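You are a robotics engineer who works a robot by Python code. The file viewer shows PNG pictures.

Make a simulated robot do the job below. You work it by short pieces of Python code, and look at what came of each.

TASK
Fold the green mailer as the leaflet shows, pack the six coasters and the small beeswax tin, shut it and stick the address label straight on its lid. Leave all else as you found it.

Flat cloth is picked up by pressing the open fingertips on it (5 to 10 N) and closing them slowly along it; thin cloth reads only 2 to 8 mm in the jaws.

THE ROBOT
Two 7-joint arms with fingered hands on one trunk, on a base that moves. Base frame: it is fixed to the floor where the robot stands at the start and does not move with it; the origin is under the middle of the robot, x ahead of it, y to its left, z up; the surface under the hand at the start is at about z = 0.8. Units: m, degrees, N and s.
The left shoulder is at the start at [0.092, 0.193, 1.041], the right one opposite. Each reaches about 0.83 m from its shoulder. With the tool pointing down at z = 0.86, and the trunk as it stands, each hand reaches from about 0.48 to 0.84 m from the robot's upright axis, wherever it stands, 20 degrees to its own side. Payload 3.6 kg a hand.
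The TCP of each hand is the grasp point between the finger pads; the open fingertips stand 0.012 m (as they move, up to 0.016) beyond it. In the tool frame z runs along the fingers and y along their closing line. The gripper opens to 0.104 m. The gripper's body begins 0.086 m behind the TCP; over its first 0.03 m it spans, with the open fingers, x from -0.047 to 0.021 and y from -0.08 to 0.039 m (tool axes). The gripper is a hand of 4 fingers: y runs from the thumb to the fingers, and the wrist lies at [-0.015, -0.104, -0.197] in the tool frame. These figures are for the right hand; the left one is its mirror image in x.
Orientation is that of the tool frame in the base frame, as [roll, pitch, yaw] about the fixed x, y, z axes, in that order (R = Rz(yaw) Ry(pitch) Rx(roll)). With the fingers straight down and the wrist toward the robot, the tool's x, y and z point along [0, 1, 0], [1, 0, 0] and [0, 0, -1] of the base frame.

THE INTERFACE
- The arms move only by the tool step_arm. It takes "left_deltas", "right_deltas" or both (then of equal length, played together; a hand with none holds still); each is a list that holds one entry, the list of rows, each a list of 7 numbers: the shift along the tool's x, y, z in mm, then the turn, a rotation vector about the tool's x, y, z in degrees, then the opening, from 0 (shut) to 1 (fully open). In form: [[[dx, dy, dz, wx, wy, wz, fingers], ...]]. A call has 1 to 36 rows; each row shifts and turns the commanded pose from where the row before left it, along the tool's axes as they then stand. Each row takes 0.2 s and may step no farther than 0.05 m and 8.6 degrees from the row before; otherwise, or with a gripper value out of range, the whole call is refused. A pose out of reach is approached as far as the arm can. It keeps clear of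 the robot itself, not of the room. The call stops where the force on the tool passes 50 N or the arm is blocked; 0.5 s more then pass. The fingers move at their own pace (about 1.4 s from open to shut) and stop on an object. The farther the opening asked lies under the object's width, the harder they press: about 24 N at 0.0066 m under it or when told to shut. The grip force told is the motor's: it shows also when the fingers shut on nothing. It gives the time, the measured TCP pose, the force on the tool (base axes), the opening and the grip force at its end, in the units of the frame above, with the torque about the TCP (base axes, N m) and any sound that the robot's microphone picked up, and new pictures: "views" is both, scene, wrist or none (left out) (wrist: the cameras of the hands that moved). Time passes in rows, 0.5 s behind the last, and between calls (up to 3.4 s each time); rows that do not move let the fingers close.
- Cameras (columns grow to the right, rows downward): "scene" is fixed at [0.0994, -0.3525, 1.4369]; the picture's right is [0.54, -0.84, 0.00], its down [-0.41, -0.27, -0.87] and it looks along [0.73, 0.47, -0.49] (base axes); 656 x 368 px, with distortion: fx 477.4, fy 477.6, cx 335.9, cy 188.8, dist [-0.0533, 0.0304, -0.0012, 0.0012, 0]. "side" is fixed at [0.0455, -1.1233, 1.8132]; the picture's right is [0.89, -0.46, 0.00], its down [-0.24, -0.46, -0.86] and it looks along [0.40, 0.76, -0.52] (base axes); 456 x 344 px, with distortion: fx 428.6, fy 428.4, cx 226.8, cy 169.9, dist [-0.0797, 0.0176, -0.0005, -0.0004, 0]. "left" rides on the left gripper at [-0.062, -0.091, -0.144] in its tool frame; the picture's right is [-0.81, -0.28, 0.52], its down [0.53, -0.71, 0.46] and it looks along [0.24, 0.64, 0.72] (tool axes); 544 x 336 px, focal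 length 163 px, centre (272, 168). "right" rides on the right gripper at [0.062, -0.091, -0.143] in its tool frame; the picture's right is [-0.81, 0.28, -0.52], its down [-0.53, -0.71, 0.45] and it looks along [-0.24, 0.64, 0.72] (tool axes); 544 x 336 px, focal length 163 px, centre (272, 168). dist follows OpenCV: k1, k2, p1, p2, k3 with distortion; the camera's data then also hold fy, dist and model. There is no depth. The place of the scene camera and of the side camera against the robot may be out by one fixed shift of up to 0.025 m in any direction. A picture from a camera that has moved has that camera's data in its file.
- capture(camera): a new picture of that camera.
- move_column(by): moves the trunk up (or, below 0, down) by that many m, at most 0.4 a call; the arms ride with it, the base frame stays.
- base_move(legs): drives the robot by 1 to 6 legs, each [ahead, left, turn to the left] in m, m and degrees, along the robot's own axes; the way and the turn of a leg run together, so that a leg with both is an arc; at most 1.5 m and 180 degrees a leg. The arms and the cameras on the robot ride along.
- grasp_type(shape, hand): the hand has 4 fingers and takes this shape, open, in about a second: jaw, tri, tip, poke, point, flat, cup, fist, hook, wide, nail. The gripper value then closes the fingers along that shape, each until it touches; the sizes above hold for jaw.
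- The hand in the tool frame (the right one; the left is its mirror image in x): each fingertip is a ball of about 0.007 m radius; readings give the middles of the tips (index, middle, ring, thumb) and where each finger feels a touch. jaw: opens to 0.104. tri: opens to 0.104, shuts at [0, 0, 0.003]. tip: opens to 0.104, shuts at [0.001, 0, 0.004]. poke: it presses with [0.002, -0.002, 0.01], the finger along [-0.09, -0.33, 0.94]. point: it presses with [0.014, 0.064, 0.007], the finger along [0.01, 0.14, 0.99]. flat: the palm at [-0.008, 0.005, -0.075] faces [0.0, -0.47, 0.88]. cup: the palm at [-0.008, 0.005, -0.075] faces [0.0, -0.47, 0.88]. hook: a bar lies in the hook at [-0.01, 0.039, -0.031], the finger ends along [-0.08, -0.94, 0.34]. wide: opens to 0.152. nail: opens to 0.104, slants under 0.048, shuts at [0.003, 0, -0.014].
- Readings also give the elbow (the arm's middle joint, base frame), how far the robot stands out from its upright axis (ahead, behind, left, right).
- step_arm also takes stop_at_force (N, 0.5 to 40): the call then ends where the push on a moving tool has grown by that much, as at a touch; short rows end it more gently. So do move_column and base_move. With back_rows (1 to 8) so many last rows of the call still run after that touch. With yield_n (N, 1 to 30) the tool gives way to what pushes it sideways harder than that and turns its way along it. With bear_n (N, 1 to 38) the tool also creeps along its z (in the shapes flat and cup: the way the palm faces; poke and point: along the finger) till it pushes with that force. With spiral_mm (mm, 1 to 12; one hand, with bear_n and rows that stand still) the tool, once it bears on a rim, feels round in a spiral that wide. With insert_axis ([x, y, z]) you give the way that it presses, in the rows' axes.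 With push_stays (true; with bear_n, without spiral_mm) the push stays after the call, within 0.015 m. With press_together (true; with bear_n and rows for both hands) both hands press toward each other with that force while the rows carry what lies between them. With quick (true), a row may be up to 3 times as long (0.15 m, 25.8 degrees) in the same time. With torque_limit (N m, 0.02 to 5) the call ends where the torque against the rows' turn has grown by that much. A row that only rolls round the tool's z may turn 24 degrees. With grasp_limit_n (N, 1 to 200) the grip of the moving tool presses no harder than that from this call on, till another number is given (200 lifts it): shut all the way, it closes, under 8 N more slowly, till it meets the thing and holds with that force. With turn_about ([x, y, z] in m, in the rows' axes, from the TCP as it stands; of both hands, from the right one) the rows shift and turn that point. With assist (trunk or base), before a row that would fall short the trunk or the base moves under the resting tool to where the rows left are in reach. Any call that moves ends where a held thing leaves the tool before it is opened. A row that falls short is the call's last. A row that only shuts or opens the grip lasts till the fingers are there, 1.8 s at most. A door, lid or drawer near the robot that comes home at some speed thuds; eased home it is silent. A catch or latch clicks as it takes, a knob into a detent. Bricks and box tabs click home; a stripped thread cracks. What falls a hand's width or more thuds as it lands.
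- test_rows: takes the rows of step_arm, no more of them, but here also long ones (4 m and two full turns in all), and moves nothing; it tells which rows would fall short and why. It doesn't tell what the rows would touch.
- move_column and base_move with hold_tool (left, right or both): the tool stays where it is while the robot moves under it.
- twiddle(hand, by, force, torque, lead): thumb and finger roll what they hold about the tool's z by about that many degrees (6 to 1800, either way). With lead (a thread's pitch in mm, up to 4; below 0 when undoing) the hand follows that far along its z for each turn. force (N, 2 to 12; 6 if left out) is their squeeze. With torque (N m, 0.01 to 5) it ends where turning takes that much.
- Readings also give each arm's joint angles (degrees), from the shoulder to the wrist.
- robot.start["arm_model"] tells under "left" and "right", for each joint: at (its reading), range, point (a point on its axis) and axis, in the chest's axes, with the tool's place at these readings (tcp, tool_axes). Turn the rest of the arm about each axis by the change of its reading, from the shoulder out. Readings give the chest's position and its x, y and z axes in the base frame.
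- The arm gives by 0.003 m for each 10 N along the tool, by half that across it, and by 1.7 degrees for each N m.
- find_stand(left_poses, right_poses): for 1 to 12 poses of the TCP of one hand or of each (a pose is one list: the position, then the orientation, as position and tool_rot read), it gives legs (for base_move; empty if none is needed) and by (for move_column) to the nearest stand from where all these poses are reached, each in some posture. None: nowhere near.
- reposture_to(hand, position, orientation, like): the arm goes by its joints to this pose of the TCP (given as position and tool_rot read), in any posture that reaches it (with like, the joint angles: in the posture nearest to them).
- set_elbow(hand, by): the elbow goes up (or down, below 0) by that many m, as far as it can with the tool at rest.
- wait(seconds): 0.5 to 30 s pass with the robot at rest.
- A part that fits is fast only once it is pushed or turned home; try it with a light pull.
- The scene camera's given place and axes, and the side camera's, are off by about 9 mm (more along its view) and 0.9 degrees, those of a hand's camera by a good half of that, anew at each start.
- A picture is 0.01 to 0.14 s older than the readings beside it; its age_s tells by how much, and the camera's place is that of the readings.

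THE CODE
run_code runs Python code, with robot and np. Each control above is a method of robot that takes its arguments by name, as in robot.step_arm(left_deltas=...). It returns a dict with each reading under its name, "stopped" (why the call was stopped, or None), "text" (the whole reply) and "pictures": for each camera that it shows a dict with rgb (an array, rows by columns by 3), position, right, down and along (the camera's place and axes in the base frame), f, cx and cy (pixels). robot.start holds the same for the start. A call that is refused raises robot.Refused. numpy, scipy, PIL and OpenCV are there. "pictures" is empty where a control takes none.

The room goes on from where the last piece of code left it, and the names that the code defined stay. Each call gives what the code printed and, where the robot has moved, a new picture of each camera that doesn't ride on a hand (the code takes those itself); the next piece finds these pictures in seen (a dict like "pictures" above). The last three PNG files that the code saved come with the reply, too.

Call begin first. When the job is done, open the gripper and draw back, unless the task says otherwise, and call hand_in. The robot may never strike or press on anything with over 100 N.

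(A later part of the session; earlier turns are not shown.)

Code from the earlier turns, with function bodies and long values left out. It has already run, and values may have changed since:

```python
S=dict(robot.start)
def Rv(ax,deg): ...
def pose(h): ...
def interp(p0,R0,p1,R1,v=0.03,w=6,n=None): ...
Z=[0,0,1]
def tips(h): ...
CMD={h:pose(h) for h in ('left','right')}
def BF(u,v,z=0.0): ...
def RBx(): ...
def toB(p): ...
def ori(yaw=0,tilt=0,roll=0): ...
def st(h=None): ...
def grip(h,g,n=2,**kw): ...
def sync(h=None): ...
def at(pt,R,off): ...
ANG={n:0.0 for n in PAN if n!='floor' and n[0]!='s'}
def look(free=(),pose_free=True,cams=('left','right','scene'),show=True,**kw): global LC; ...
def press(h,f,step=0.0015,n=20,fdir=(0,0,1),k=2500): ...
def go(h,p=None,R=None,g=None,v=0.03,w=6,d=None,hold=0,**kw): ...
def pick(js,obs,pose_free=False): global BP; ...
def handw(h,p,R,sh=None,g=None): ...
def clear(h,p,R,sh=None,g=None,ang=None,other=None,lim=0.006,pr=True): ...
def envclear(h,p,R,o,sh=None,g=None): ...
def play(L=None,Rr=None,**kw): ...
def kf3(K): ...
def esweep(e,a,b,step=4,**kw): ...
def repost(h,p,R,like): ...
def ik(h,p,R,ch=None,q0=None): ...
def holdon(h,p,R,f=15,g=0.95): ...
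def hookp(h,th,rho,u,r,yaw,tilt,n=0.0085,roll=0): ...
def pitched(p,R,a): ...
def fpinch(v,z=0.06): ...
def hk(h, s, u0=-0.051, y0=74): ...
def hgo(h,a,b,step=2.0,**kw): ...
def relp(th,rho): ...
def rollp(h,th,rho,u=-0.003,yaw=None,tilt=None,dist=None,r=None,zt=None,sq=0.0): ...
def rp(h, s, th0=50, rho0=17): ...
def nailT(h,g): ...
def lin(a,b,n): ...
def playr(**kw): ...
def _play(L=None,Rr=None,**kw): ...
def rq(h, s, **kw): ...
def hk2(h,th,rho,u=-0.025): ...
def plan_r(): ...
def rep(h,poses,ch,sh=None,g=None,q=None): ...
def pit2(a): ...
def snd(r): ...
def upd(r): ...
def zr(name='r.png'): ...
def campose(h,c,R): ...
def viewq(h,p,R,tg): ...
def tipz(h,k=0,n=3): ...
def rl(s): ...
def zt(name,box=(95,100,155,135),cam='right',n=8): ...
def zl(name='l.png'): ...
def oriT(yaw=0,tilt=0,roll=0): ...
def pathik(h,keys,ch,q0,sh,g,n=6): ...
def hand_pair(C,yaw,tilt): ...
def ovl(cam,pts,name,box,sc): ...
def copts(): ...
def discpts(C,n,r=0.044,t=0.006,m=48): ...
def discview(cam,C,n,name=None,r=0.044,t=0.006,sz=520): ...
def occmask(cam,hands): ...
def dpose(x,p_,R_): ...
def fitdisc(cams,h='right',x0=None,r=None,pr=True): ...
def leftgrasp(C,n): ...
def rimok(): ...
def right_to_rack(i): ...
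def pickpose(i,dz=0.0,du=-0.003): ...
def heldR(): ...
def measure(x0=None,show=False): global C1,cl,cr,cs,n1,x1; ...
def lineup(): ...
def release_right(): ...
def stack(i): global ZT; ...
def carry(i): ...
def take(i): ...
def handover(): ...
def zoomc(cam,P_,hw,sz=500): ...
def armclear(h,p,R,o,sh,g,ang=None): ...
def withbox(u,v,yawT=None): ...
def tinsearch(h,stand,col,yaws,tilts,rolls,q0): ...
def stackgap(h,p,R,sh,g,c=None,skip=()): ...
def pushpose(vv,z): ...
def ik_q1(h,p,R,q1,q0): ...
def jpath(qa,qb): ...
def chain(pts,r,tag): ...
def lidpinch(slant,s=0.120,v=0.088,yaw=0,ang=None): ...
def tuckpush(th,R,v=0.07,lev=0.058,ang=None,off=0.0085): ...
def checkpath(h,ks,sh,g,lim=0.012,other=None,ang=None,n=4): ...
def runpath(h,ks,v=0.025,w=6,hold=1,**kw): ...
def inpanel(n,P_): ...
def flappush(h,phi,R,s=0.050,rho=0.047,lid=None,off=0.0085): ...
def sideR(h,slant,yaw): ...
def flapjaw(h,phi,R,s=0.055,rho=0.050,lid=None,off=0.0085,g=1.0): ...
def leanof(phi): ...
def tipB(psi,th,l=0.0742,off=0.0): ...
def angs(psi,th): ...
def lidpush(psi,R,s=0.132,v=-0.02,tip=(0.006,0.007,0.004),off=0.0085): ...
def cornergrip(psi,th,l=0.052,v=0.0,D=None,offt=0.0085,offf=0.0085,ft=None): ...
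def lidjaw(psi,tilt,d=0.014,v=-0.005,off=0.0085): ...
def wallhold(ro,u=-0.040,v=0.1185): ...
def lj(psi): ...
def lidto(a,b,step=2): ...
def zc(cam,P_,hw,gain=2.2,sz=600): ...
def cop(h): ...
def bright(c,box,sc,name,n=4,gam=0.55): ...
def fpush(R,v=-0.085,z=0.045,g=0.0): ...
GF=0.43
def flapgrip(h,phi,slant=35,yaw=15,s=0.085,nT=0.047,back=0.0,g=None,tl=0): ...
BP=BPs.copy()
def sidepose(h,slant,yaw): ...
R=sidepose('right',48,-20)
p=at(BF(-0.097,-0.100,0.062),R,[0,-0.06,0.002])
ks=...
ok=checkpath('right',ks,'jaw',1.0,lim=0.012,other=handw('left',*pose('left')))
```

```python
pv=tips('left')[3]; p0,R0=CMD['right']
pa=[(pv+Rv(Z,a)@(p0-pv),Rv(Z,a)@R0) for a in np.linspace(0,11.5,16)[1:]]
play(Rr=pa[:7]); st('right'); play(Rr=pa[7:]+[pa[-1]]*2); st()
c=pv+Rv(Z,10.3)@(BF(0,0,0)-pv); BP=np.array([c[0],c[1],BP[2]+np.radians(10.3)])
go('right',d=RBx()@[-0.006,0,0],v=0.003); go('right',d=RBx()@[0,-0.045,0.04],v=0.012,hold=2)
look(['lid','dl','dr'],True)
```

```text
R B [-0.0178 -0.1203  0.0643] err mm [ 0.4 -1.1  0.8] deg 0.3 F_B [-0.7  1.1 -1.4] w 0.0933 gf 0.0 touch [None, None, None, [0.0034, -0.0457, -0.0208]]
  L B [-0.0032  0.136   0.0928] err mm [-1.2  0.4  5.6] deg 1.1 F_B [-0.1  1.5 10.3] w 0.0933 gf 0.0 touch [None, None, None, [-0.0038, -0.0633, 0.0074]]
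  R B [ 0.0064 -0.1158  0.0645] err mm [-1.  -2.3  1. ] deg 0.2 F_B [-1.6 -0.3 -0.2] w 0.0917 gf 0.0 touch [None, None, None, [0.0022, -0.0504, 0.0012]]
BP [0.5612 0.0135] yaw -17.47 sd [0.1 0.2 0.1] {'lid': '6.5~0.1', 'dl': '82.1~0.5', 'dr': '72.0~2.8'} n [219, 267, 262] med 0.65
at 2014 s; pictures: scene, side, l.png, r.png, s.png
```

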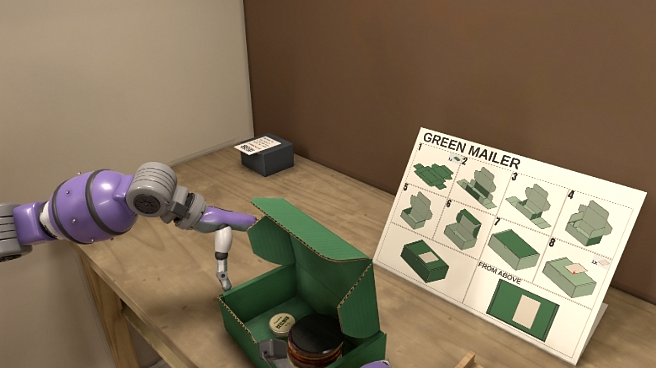

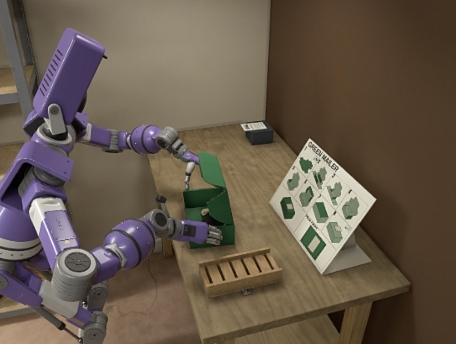

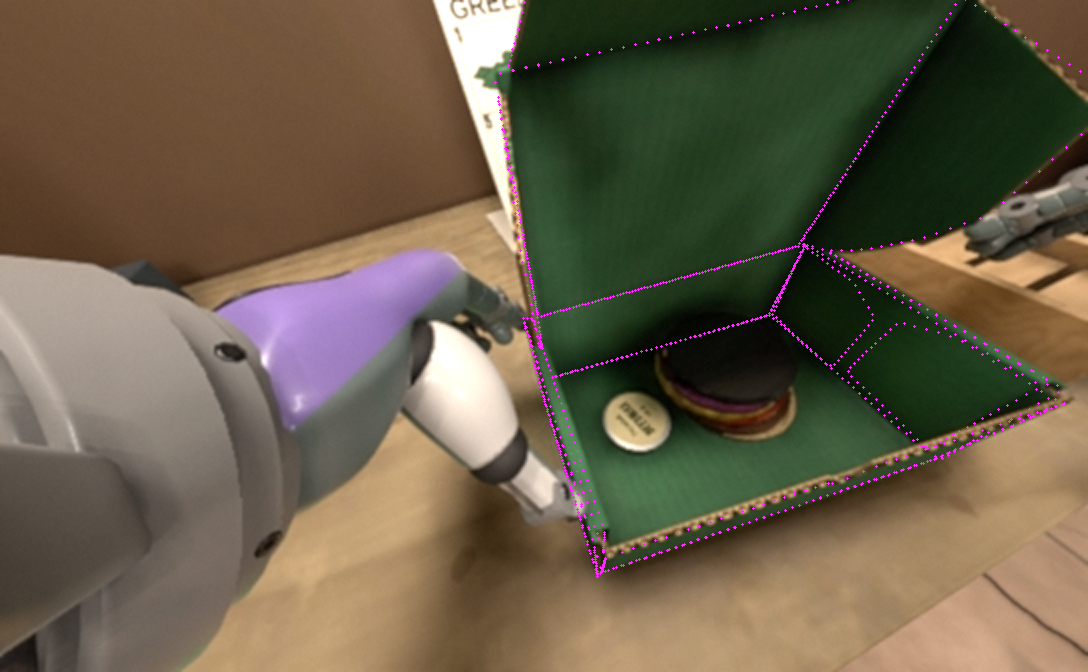

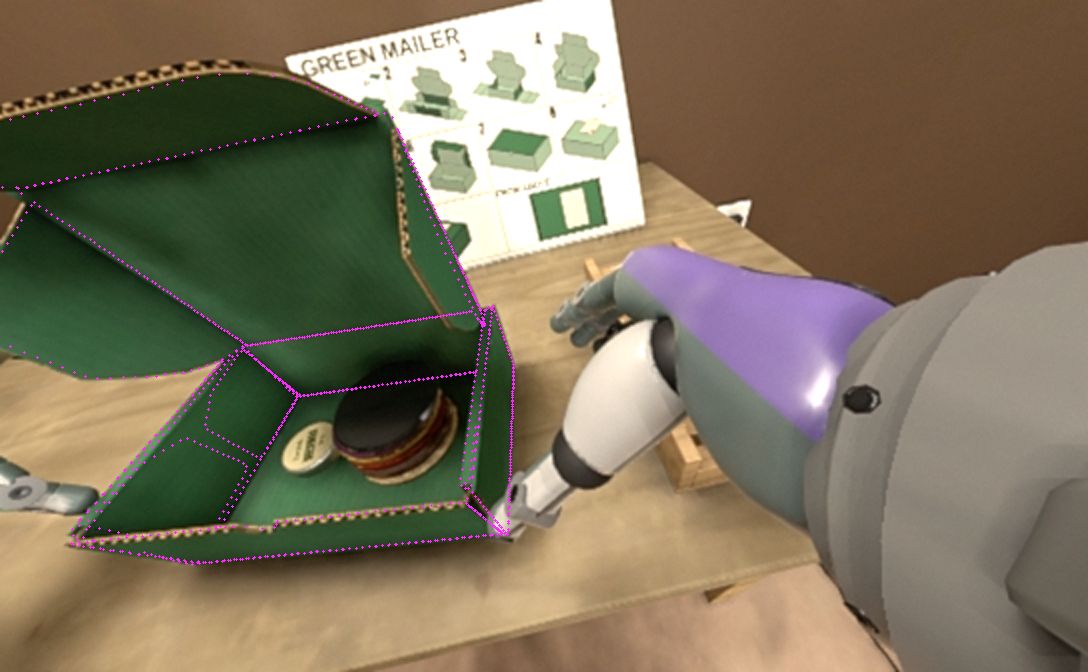

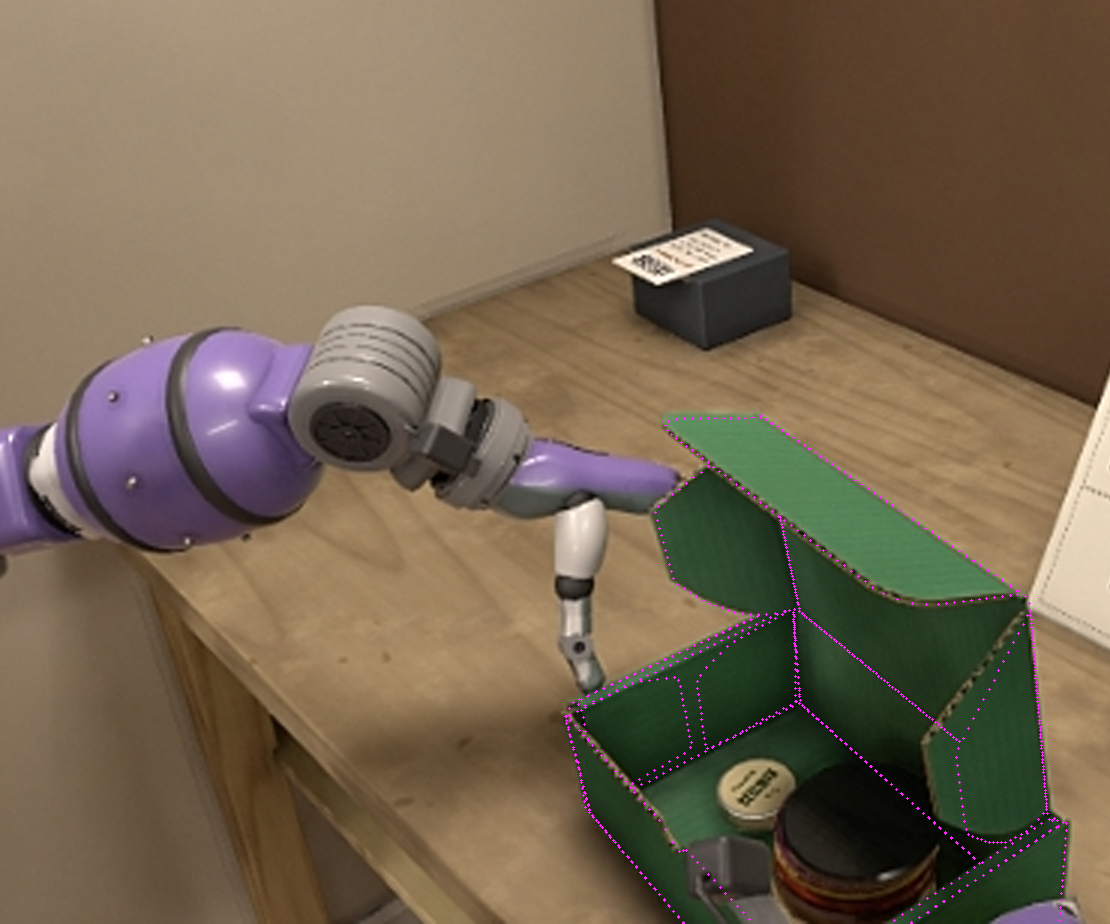

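```python
pick('dr',[('right',(407,257),'dr',0.275,-0.1804),('scene',(923,742),'dr',0.275,-0.1804)])
ANG['dr']=max(ANG['dr'],84)
sync('left'); go('left',d=RBx()@[0,0.004,0.012],v=0.004); go('left',d=RBx()@[0,0.045,0.035],v=0.015)
KS={}
for h in ('left','right'):
    sg=1 if h=='left' else -1
    KS[h]=[CMD[h],flapgrip(h,82,40,back=0.06),flapgrip(h,82,40,back=0.022)]
    print(checkpath(h,KS[h],'jaw',1.0,lim=0.012),checkpath(h,KS[h],'jaw',GF,lim=0.012))
```

```text
{'dr': 84.5} res [-1.3 -4.5  1.5 -1.3]
    every row is in reach
    [0.045 0.14  0.166] [105.  56. -85.  84. 135. -34.  -6.] 0 dl 0.011 index/lid:11 index/dl:11 index_tip/dl:12
    every row is in reach
True True
    every row is in reach
    [ 0.045 -0.14   0.166] [104.  58. -85.  88. 130. -30.  -0.] 0 dr 0.011 index/lid:11 index/dr:11 index_tip/dr:12
    every row is in reach
True True
at 2021 s; pictures: scene, side
```

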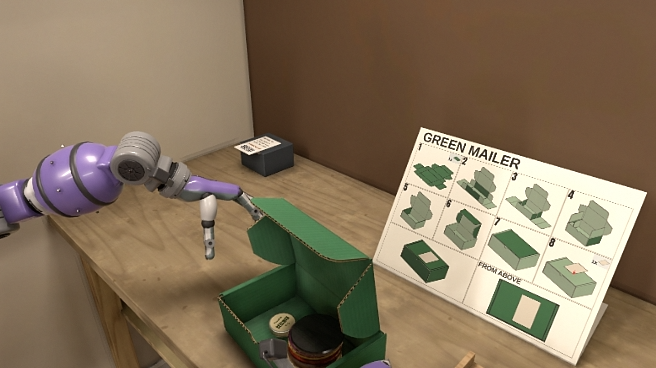

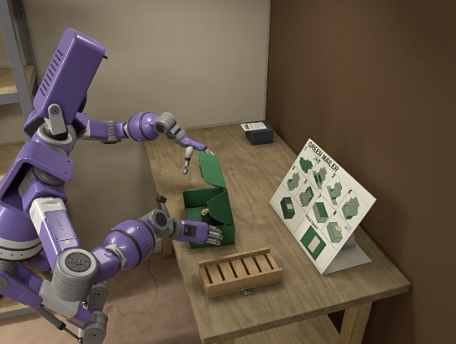

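```python
GF=0.47
for h in ('left','right'):
    go(h,*flapgrip(h,82,40,back=0.06),v=0.02,w=5); grip(h,GF,3); print(np.array(S[h+'_fingertips']))
    go(h,*flapgrip(h,82,40,back=0.022),v=0.012,w=5,hold=2)
st(); look(['lid'],True)
for h in ('left','right'): print(h,[toB(t) for t in tips(h)],[inpanel('lid',t).round(4) for t in tips(h)])
```

```text
[[-0.0058  0.0313  0.0041]
 [ 0.0111  0.031   0.0036]
 [ 0.0287  0.0334  0.0003]
 [ 0.0005 -0.0327  0.0032]]
[[ 0.0056  0.0321  0.0039]
 [-0.0104  0.0313  0.0038]
 [-0.0268  0.0326 -0.0001]
 [-0.0001 -0.0317  0.0029]]
  L B [0.0479 0.1384 0.1658] err mm [ 0.9 -1.5 -0.2] deg 0.4 F_B [ 0.  -0.4  0.3] w 0.0484 gf 0.0 touch None
  R B [ 0.0461 -0.1407  0.164 ] err mm [-0.9 -0.7 -2. ] deg 0.2 F_B [0.3 0.5 0. ] w 0.0482 gf 0.0 touch None
BP [0.5625 0.0137] yaw -17.59 sd [0.2 0.2 0.1] {'lid': '6.9~0.1'} n [285, 259, 264] med 0.78
left [array([0.0743, 0.1232, 0.1714]), array([0.0786, 0.1341, 0.1594]), array([0.0861, 0.1469, 0.149 ]), array([0.0149, 0.1444, 0.159 ])] [array([ 0.2454,  0.1232, -0.0133]), array([ 0.2328,  0.1341, -0.0158]), array([ 0.2214,  0.1469, -0.0216]), array([0.2418, 0.1444, 0.0473])]
right [array([ 0.0739, -0.1265,  0.1699]), array([ 0.0776, -0.1367,  0.1581]), array([ 0.0837, -0.1495,  0.1488]), array([ 0.0146, -0.1473,  0.1577])] [array([ 0.2439, -0.1265, -0.0128]), array([ 0.2317, -0.1367, -0.0146]), array([ 0.2216, -0.1495, -0.0192]), array([ 0.2406, -0.1473,  0.0478])]
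at 2035 s; pictures: scene, side, l.png, r.png, s.png
```

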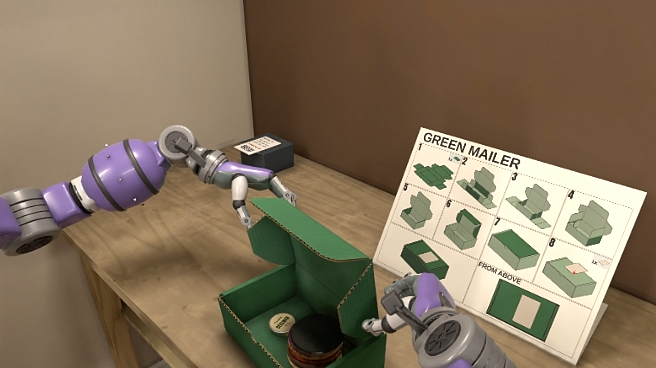

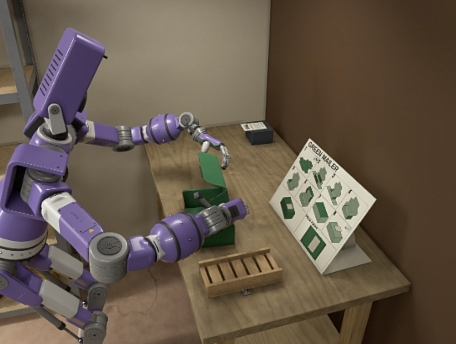

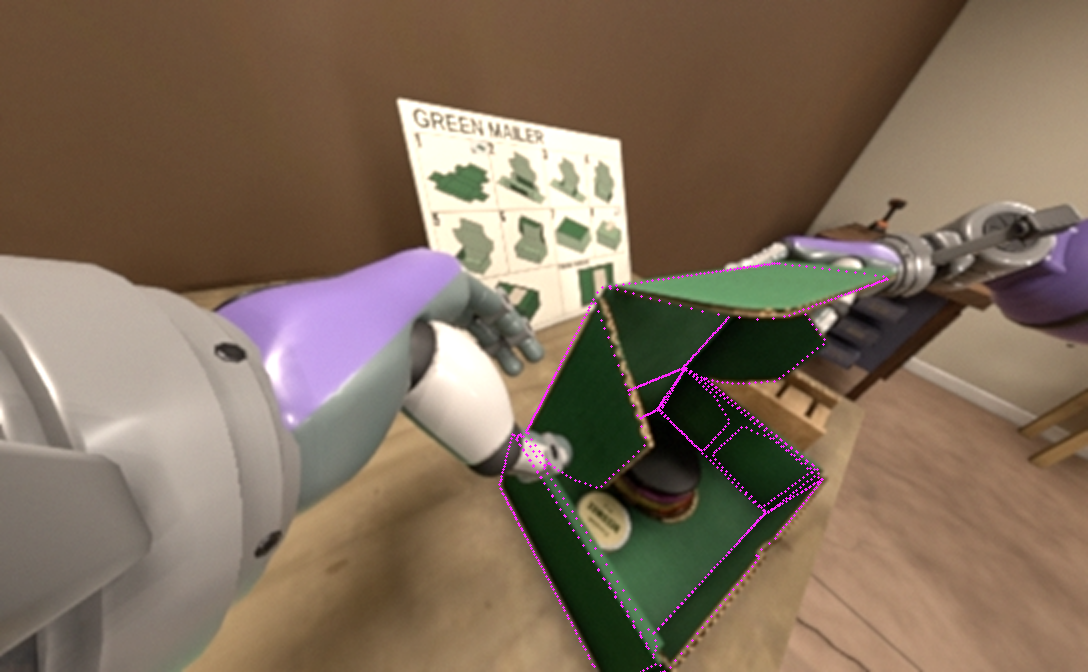

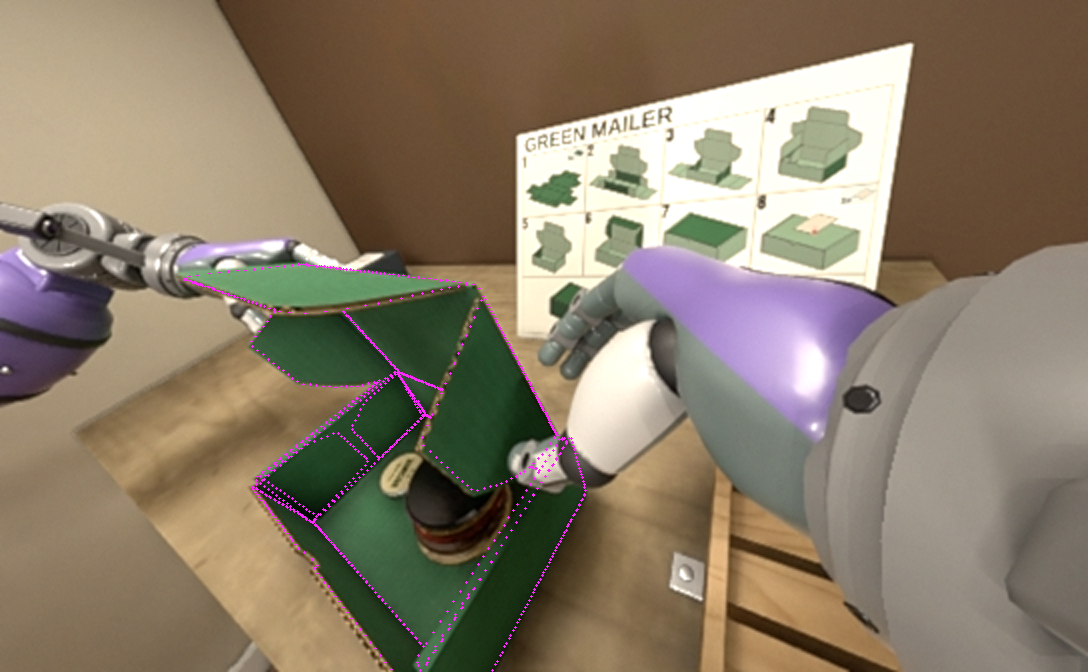

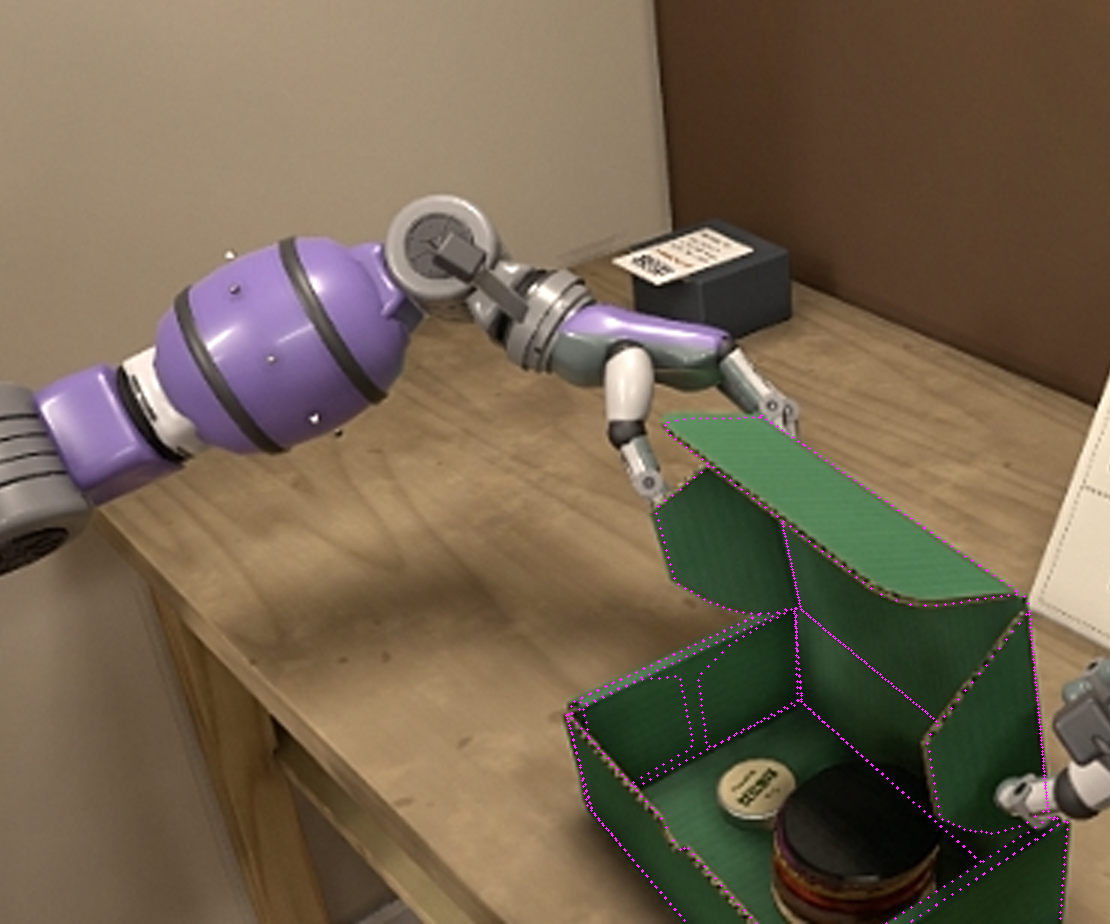

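```python
def both(f0,f1,n=8,**kw):
    P_={h:interp(*CMD[h],*flapgrip(h,f0,40,nT=0.048,**kw),n=max(1,n if f0==f1 else 1))+([flapgrip(h,f,40,nT=0.048,**kw) for f in np.linspace(f0,f1,n+1)[1:]] if f0!=f1 else []) for h in ('left','right')}
    play(L=P_['left']+[P_['left'][-1]]*3,Rr=P_['right']+[P_['right'][-1]]*3); print(f1,'L',(np.array(S['left_mean force'])@RBx()).round(1),'R',(np.array(S['right_mean force'])@RBx()).round(1),[t is not None for t in S.get('left_touch') or []],[t is not None for t in S.get('right_touch') or []])
both(84,84,8); both(84,96,6); both(96,108,6); both(108,118,6)
ANG.update(dl=116,dr=116); look(None)
```

```text
84 L [0.  0.3 0.2] R [ 0.2 -0.6  0. ] [False, False, False, True] []
96 L [0.3 0.7 0.3] R [-0.  -0.8 -0.2] [False, False, False, True] [False, False, False, True]
108 L [0.4 0.9 0.3] R [-0.1 -1.5  0.3] [False, False, False, True] [False, False, False, True]
118 L [0.1 1.9 0.1] R [ 0.1 -1.5  0. ] [False, False, False, True] [False, False, False, True]
at 2044 s; pictures: scene, side, l.png, r.png, s.png
```

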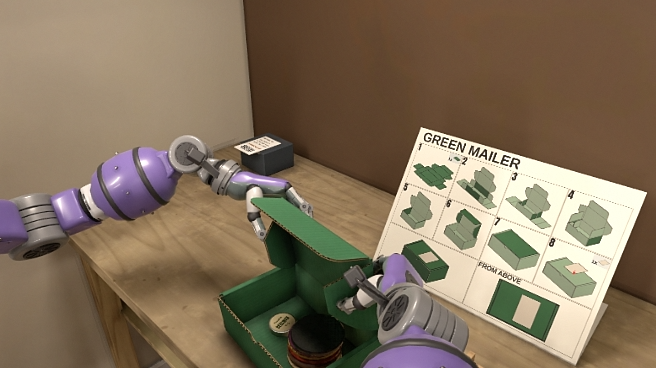

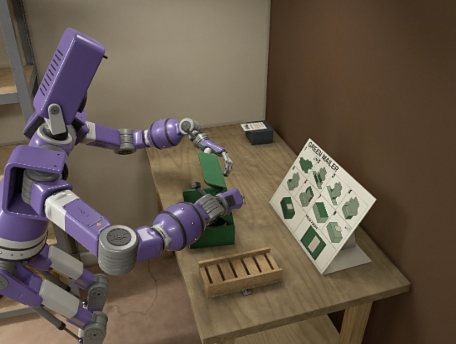

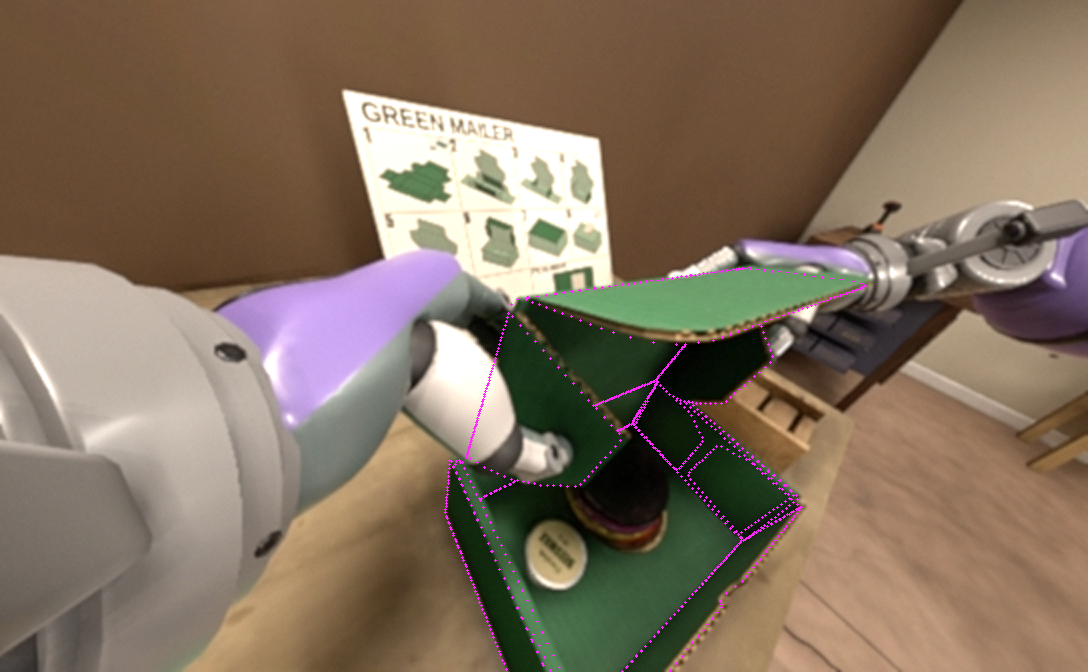

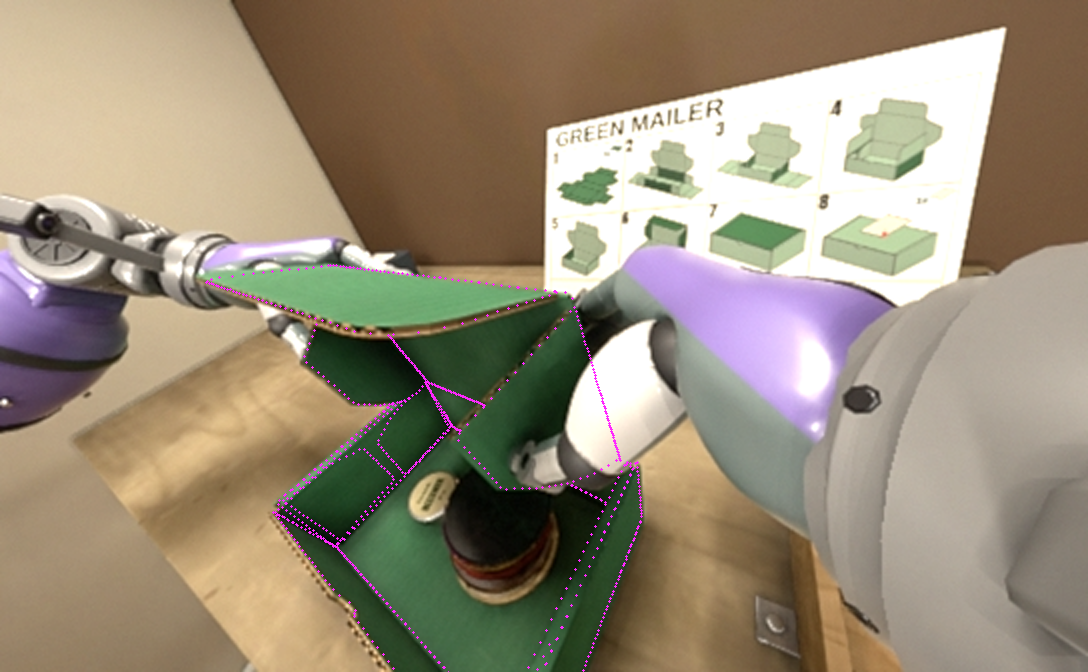

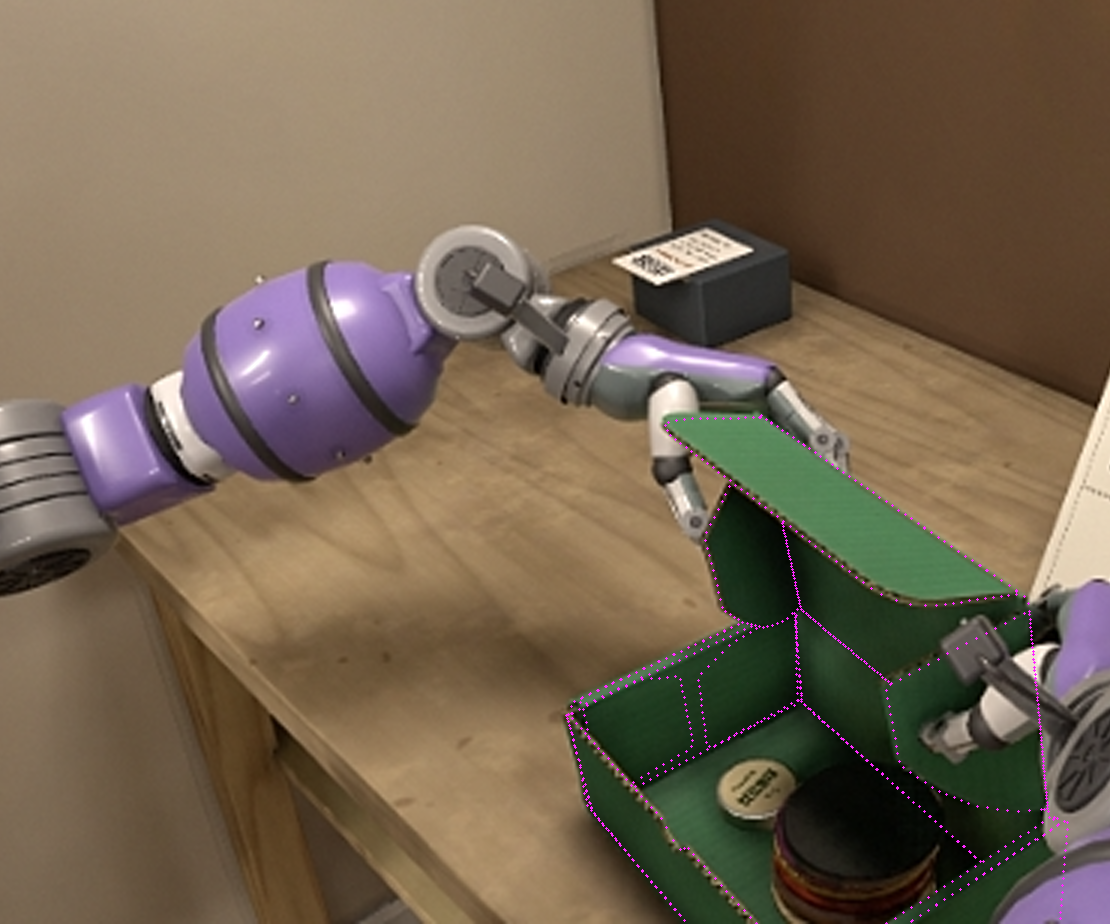

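```python
both(118,126,6); upd(robot.wait(seconds=2)); both(126,96,8); both(96,84,5); both(84,84,4,back=0.012)
ANG.update(dl=92,dr=92); look(['lid','dl','dr'],False,rngs=(6,4,3))
```

```text
126 L [-0.   1.6  0.2] R [-0.2 -1.6 -0.1] [False, False, False, True] [False, False, False, True]
96 L [0.1 0.3 0.3] R [ 0.1 -0.2  0.2] [] []
84 L [ 0.3 -0.1  0.4] R [ 0.  -0.2  0.2] [] []
84 L [-0.2  0.  -0. ] R [-0.2  0.  -0.2] [] []
BP [0.5625 0.0137] yaw -17.59 sd [31.6 31.6 31.6] {'lid': '4.4~0.1', 'dl': '92.1~1.1', 'dr': '99.2~1.8'} n [271, 256, 252] med 0.85
at 2054 s; pictures: scene, side, l.png, r.png, s.png
```

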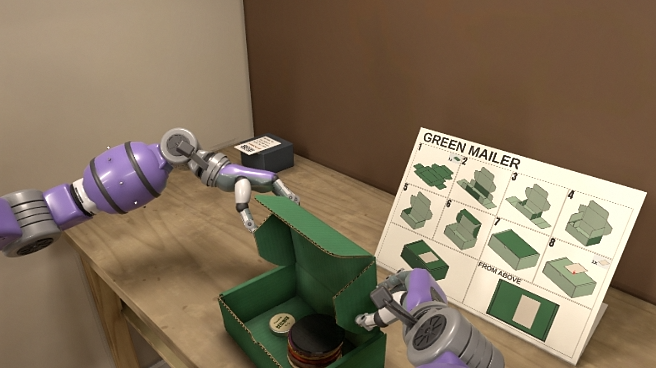

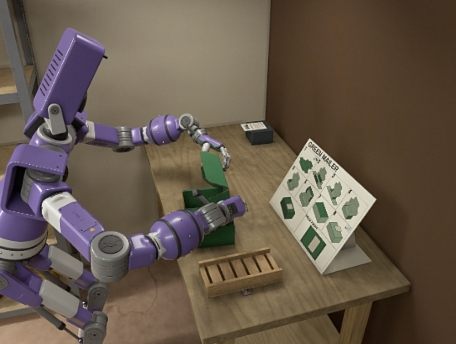

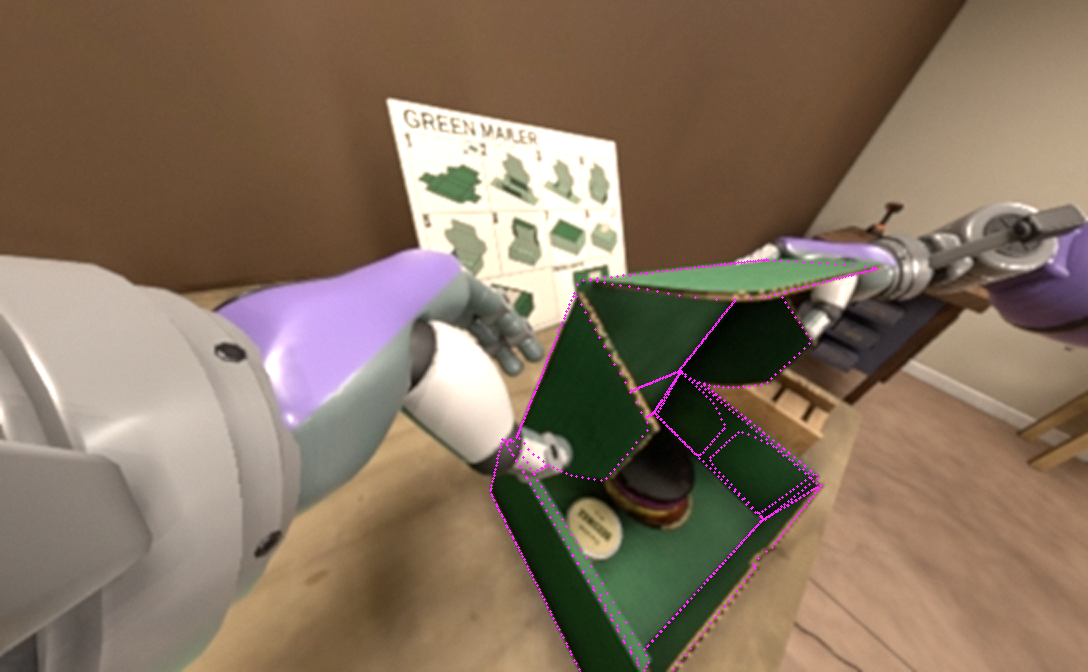

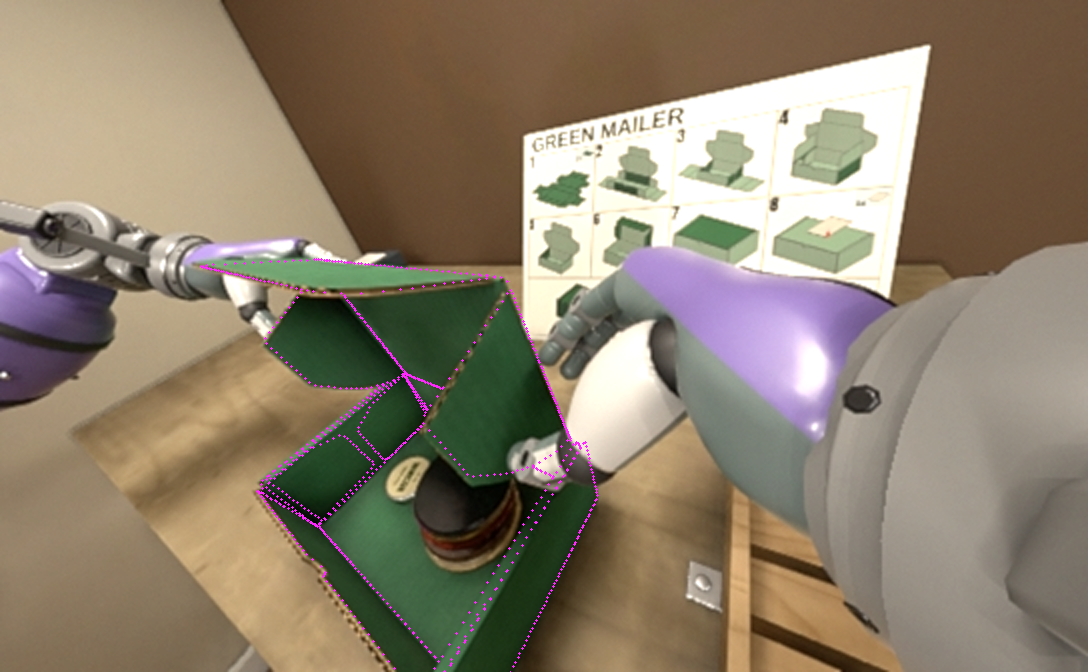

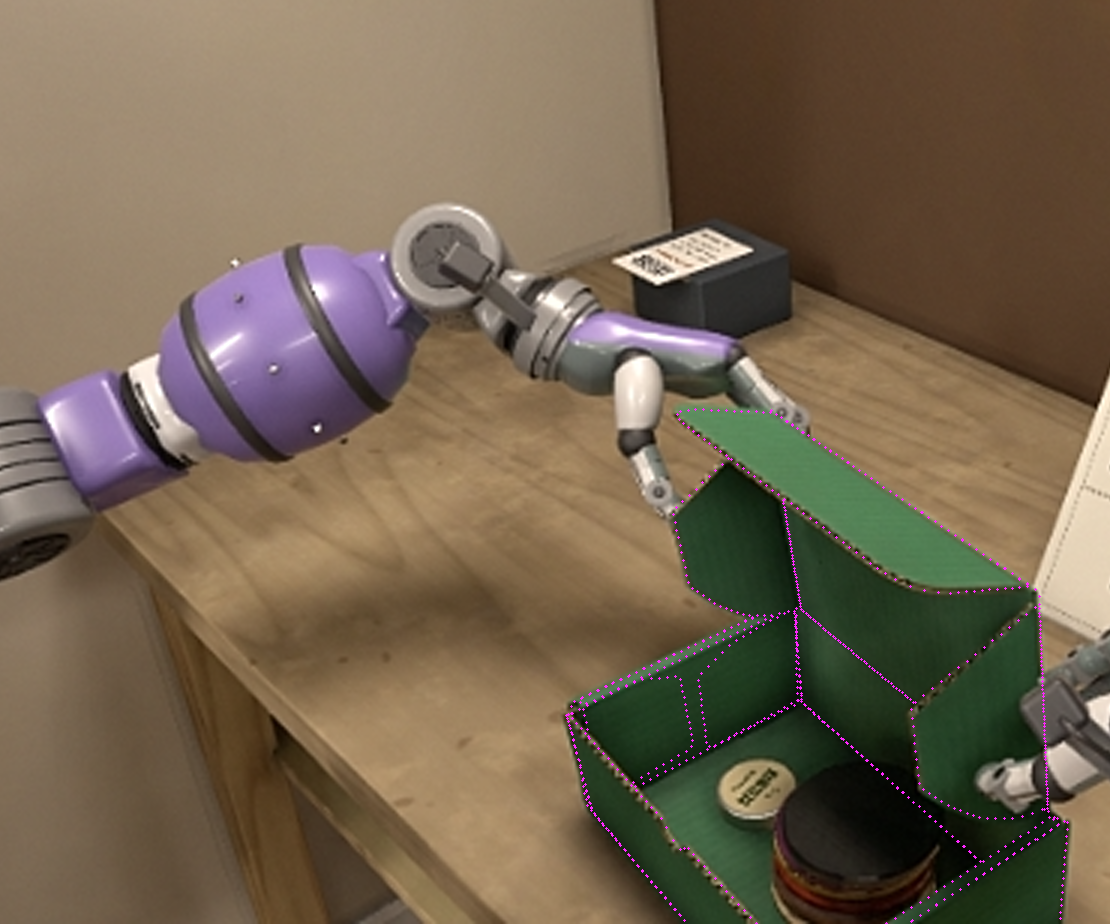

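```python
pick(['dl','dr'],[('left',(657,428),'dl',0.275,0.1804),('right',(266,346),'dl',0.275,0.1804),('scene',(673,515),'dl',0.275,0.1804),('right',(424,430),'dr',0.275,-0.1804),('scene',(912,707),'dr',0.275,-0.1804),('left',(811,343),'dr',0.275,-0.1804)])
both(84,84,5,back=0.06)
grip('left',1.0,3); grip('right',1.0,3); ft=np.array(S['left_fingertips'])
p,R=wallhold(-20,-0.006,0.1165); R=Rv(RBx()[:,1],1.0)@R; pH,RH=p,R
ks=[CMD['left'],(p+RBx()@[0,0.04,0.04],R),(p+RBx()@[0,0.006,0.008],R)]
ok=checkpath('left',ks,'jaw',1.0,lim=0.004)
if ok:
    runpath('left',ks,v=0.012,w=4,hold=3); st('left'); look(['lid','tuck'],True); print([toB(t) for t in tips('left')])
```

```text
{'dl': 95.0, 'dr': 96.1} res [-1.3 -2.1 -0.6 -2.4  1.  -0.7  0.3 -3.2  0.9  1.   1.4 -1.2]
84 L [-0.1 -0.   0.4] R [-0.1 -0.   0.4] [] []
    every row is in reach
  L B [-0.0055  0.1254  0.1019] err mm [ 0.  -0.9  0.5] deg 0.3 F_B [0.  0.2 0.1] w 0.0969 gf 0.1 touch None
BP [0.5647 0.0138] yaw -16.88 sd [0.3 0.3 0.1] {'lid': '5.6~0.2', 'tuck': '60.6~0.5'} n [169, 293, 265] med 0.88
[array([0.0513, 0.1201, 0.1002]), array([0.0525, 0.1357, 0.0942]), array([0.0521, 0.1528, 0.0915]), array([-0.0646,  0.1219,  0.102 ])]
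at 2072 s; pictures: scene, side, l.png, r.png, s.png
```

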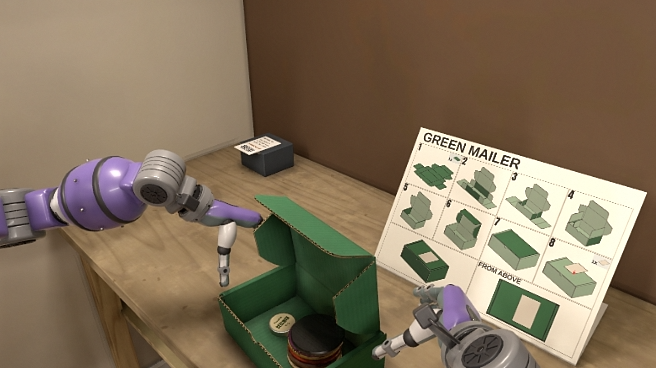

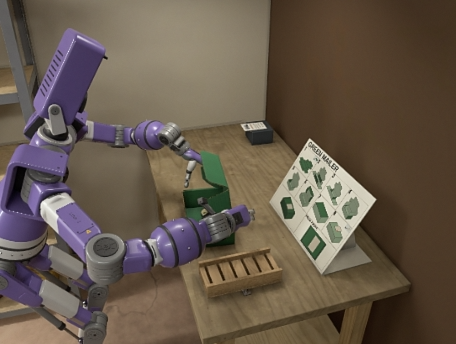

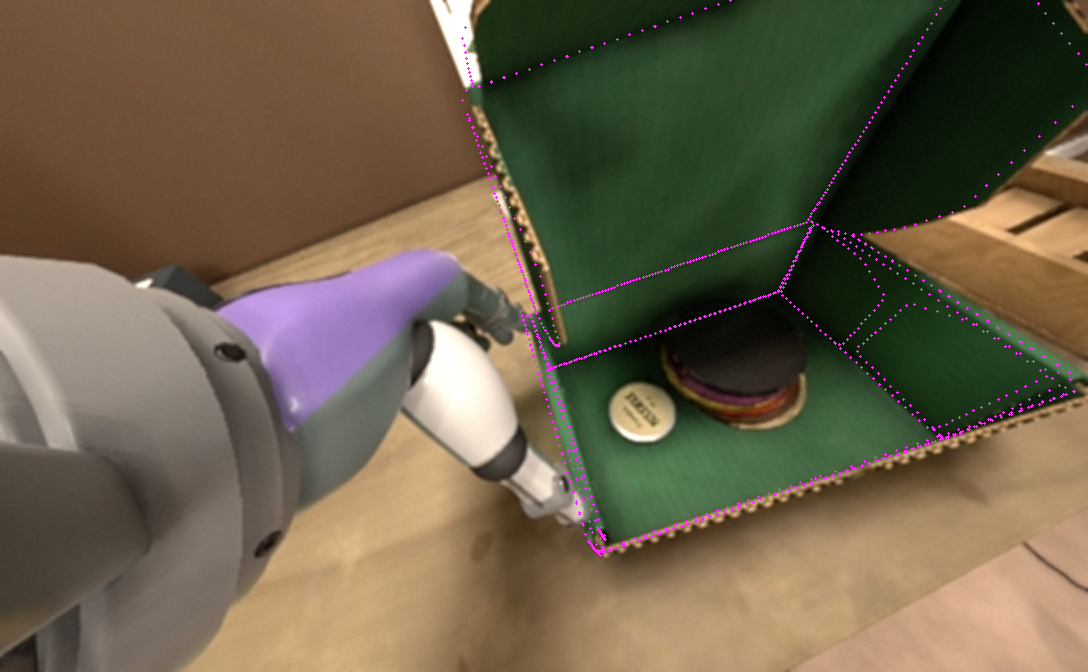

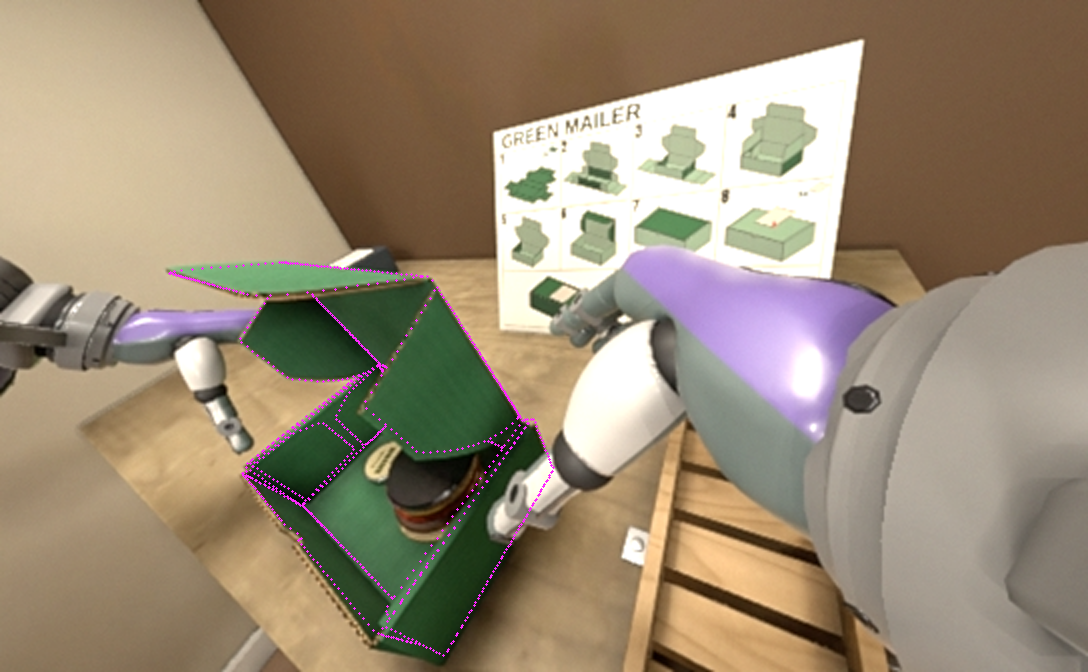

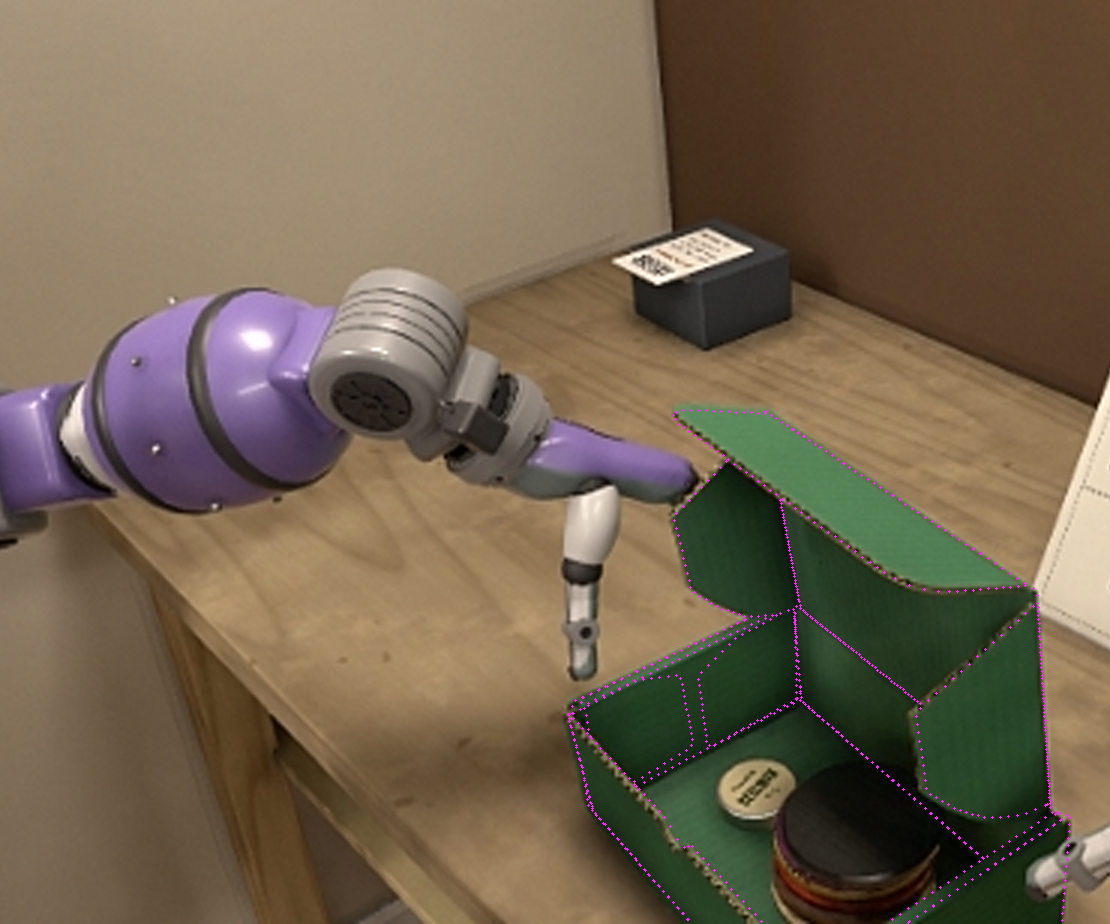

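```python
BP=np.array([0.562,0.0136,np.radians(-17.5)]); ANG.update(lid=4.6,tuck=62)
go('left',pH+RBx()@[0,0,0.002],RH,v=0.002,w=1,hold=2); st('left')
press('left',10)
F=np.array(S['left_mean force'])@RBx(); go('left',d=RBx()@[0,-0.0015,0],v=0.001,hold=2)
press('left',17); print(cop('left'),[toB(t) for t in tips('left')])
p1,R1=lj(7)
ks=[CMD['right'],(BF(0.02,-0.22,0.28),ori(15,0,25)),(p1+RBx()@[0.010,-0.06,0.075],ori(8,-5,0)),(p1+RBx()@[0.008,0,0.05],R1),(p1+RBx()@[0.006,0,0.0],R1)]
ok=checkpath('right',ks,'jaw',1.0,lim=0.008,other=handw('left',*pose('left')))
if ok:
    runpath('right',ks[:4],v=0.025,w=5); runpath('right',ks[3:],v=0.008,w=5,hold=3); st()
    for a,b in ((8,14),(14,20),(20,26)):
        if lidto(a,b)>3.5: break
    ANG.update(angs(b,62)); look(None)
```

```text
L B [-0.0056  0.1195  0.0953] err mm [-0.6 -1.  -0.1] deg 0.3 F_B [ 0.2 -0.4  0.7] w 0.0969 gf 0.0 touch None
  L B [-0.0057  0.1201  0.0904] err mm [-0.7 -0.5  4.5] deg 0.3 F_B [-0.3  0.9  9.7] w 0.0961 gf 0.2 touch [[-0.0039, 0.0583, 0.0075], None, None, [0.0031, -0.0629, 0.0071]]
  L B [-0.0053  0.1189  0.0902] err mm [-0.3 -0.1  8.1] deg 0.5 F_B [-1.2  2.3 16.7] w 0.0957 gf 0.0 touch [[-0.0051, 0.0587, 0.0067], None, None, [0.0034, -0.0652, 0.0073]]
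(array([-1.2,  2.3, 16.7]), array([-0.03,  0.58, -0.14]), 'u off -0.035') [array([0.0529, 0.1153, 0.0886]), array([0.0531, 0.1302, 0.0819]), array([0.0525, 0.1473, 0.079 ]), array([-0.0652,  0.1166,  0.0898])]
    [ 0.015 -0.002  0.244] [122.  19. -77.  87.  67. -94.  66.] 0 lid 0.005 middle/lid:5 index/lid:5 index_tip/lid:6 ring/lid:6 middle_tip/lid:6 index/tuck:6 ring_tip/lid:7 middle/tuck:7 index_tip/tuck:7 ring/tuck:7 middle_tip
    [ 0.015 -0.002  0.232] [121.  19. -77.  88.  66. -93.  67.] 0 lid 0.003 index/lid:3 middle/lid:4 index_tip/lid:4 ring/lid:4 middle_tip/lid:4 ring_tip/lid:5
    every row is in reach
  L B [-0.0026  0.1208  0.0917] err mm [2.4 1.8 9.6] deg 0.7 F_B [ 1.9  3.8 16.3] w 0.0917 gf 0.0 touch [[-0.0027, 0.0578, 0.0087], None, None, [0.0038, -0.0641, 0.0071]]
  R B [ 0.0136 -0.0018  0.231 ] err mm [-1.   0.2 -0.7] deg 0.1 F_B [ 0.3 -0.2  0.1] w 0.0972 gf 0.1 touch None
psi 14 F [ 0.5 -0.2  0.2] L [ 1.4  4.4 16.8] [[0.007, 0.043, -0.0084], None, None, None]
psi 20 F [1.1 0.2 0.9] L [ 1.5  3.7 16.4] [[0.0066, 0.053, 0.0064], [-0.0112, 0.0538, 0.0071], None, None]
psi 26 F [ 1.4 -0.2  1.1] L [ 1.6  3.8 15.8] [None, [-0.0114, 0.0541, 0.007], None, None]
at 2098 s; pictures: scene, side, l.png, r.png, s.png
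```

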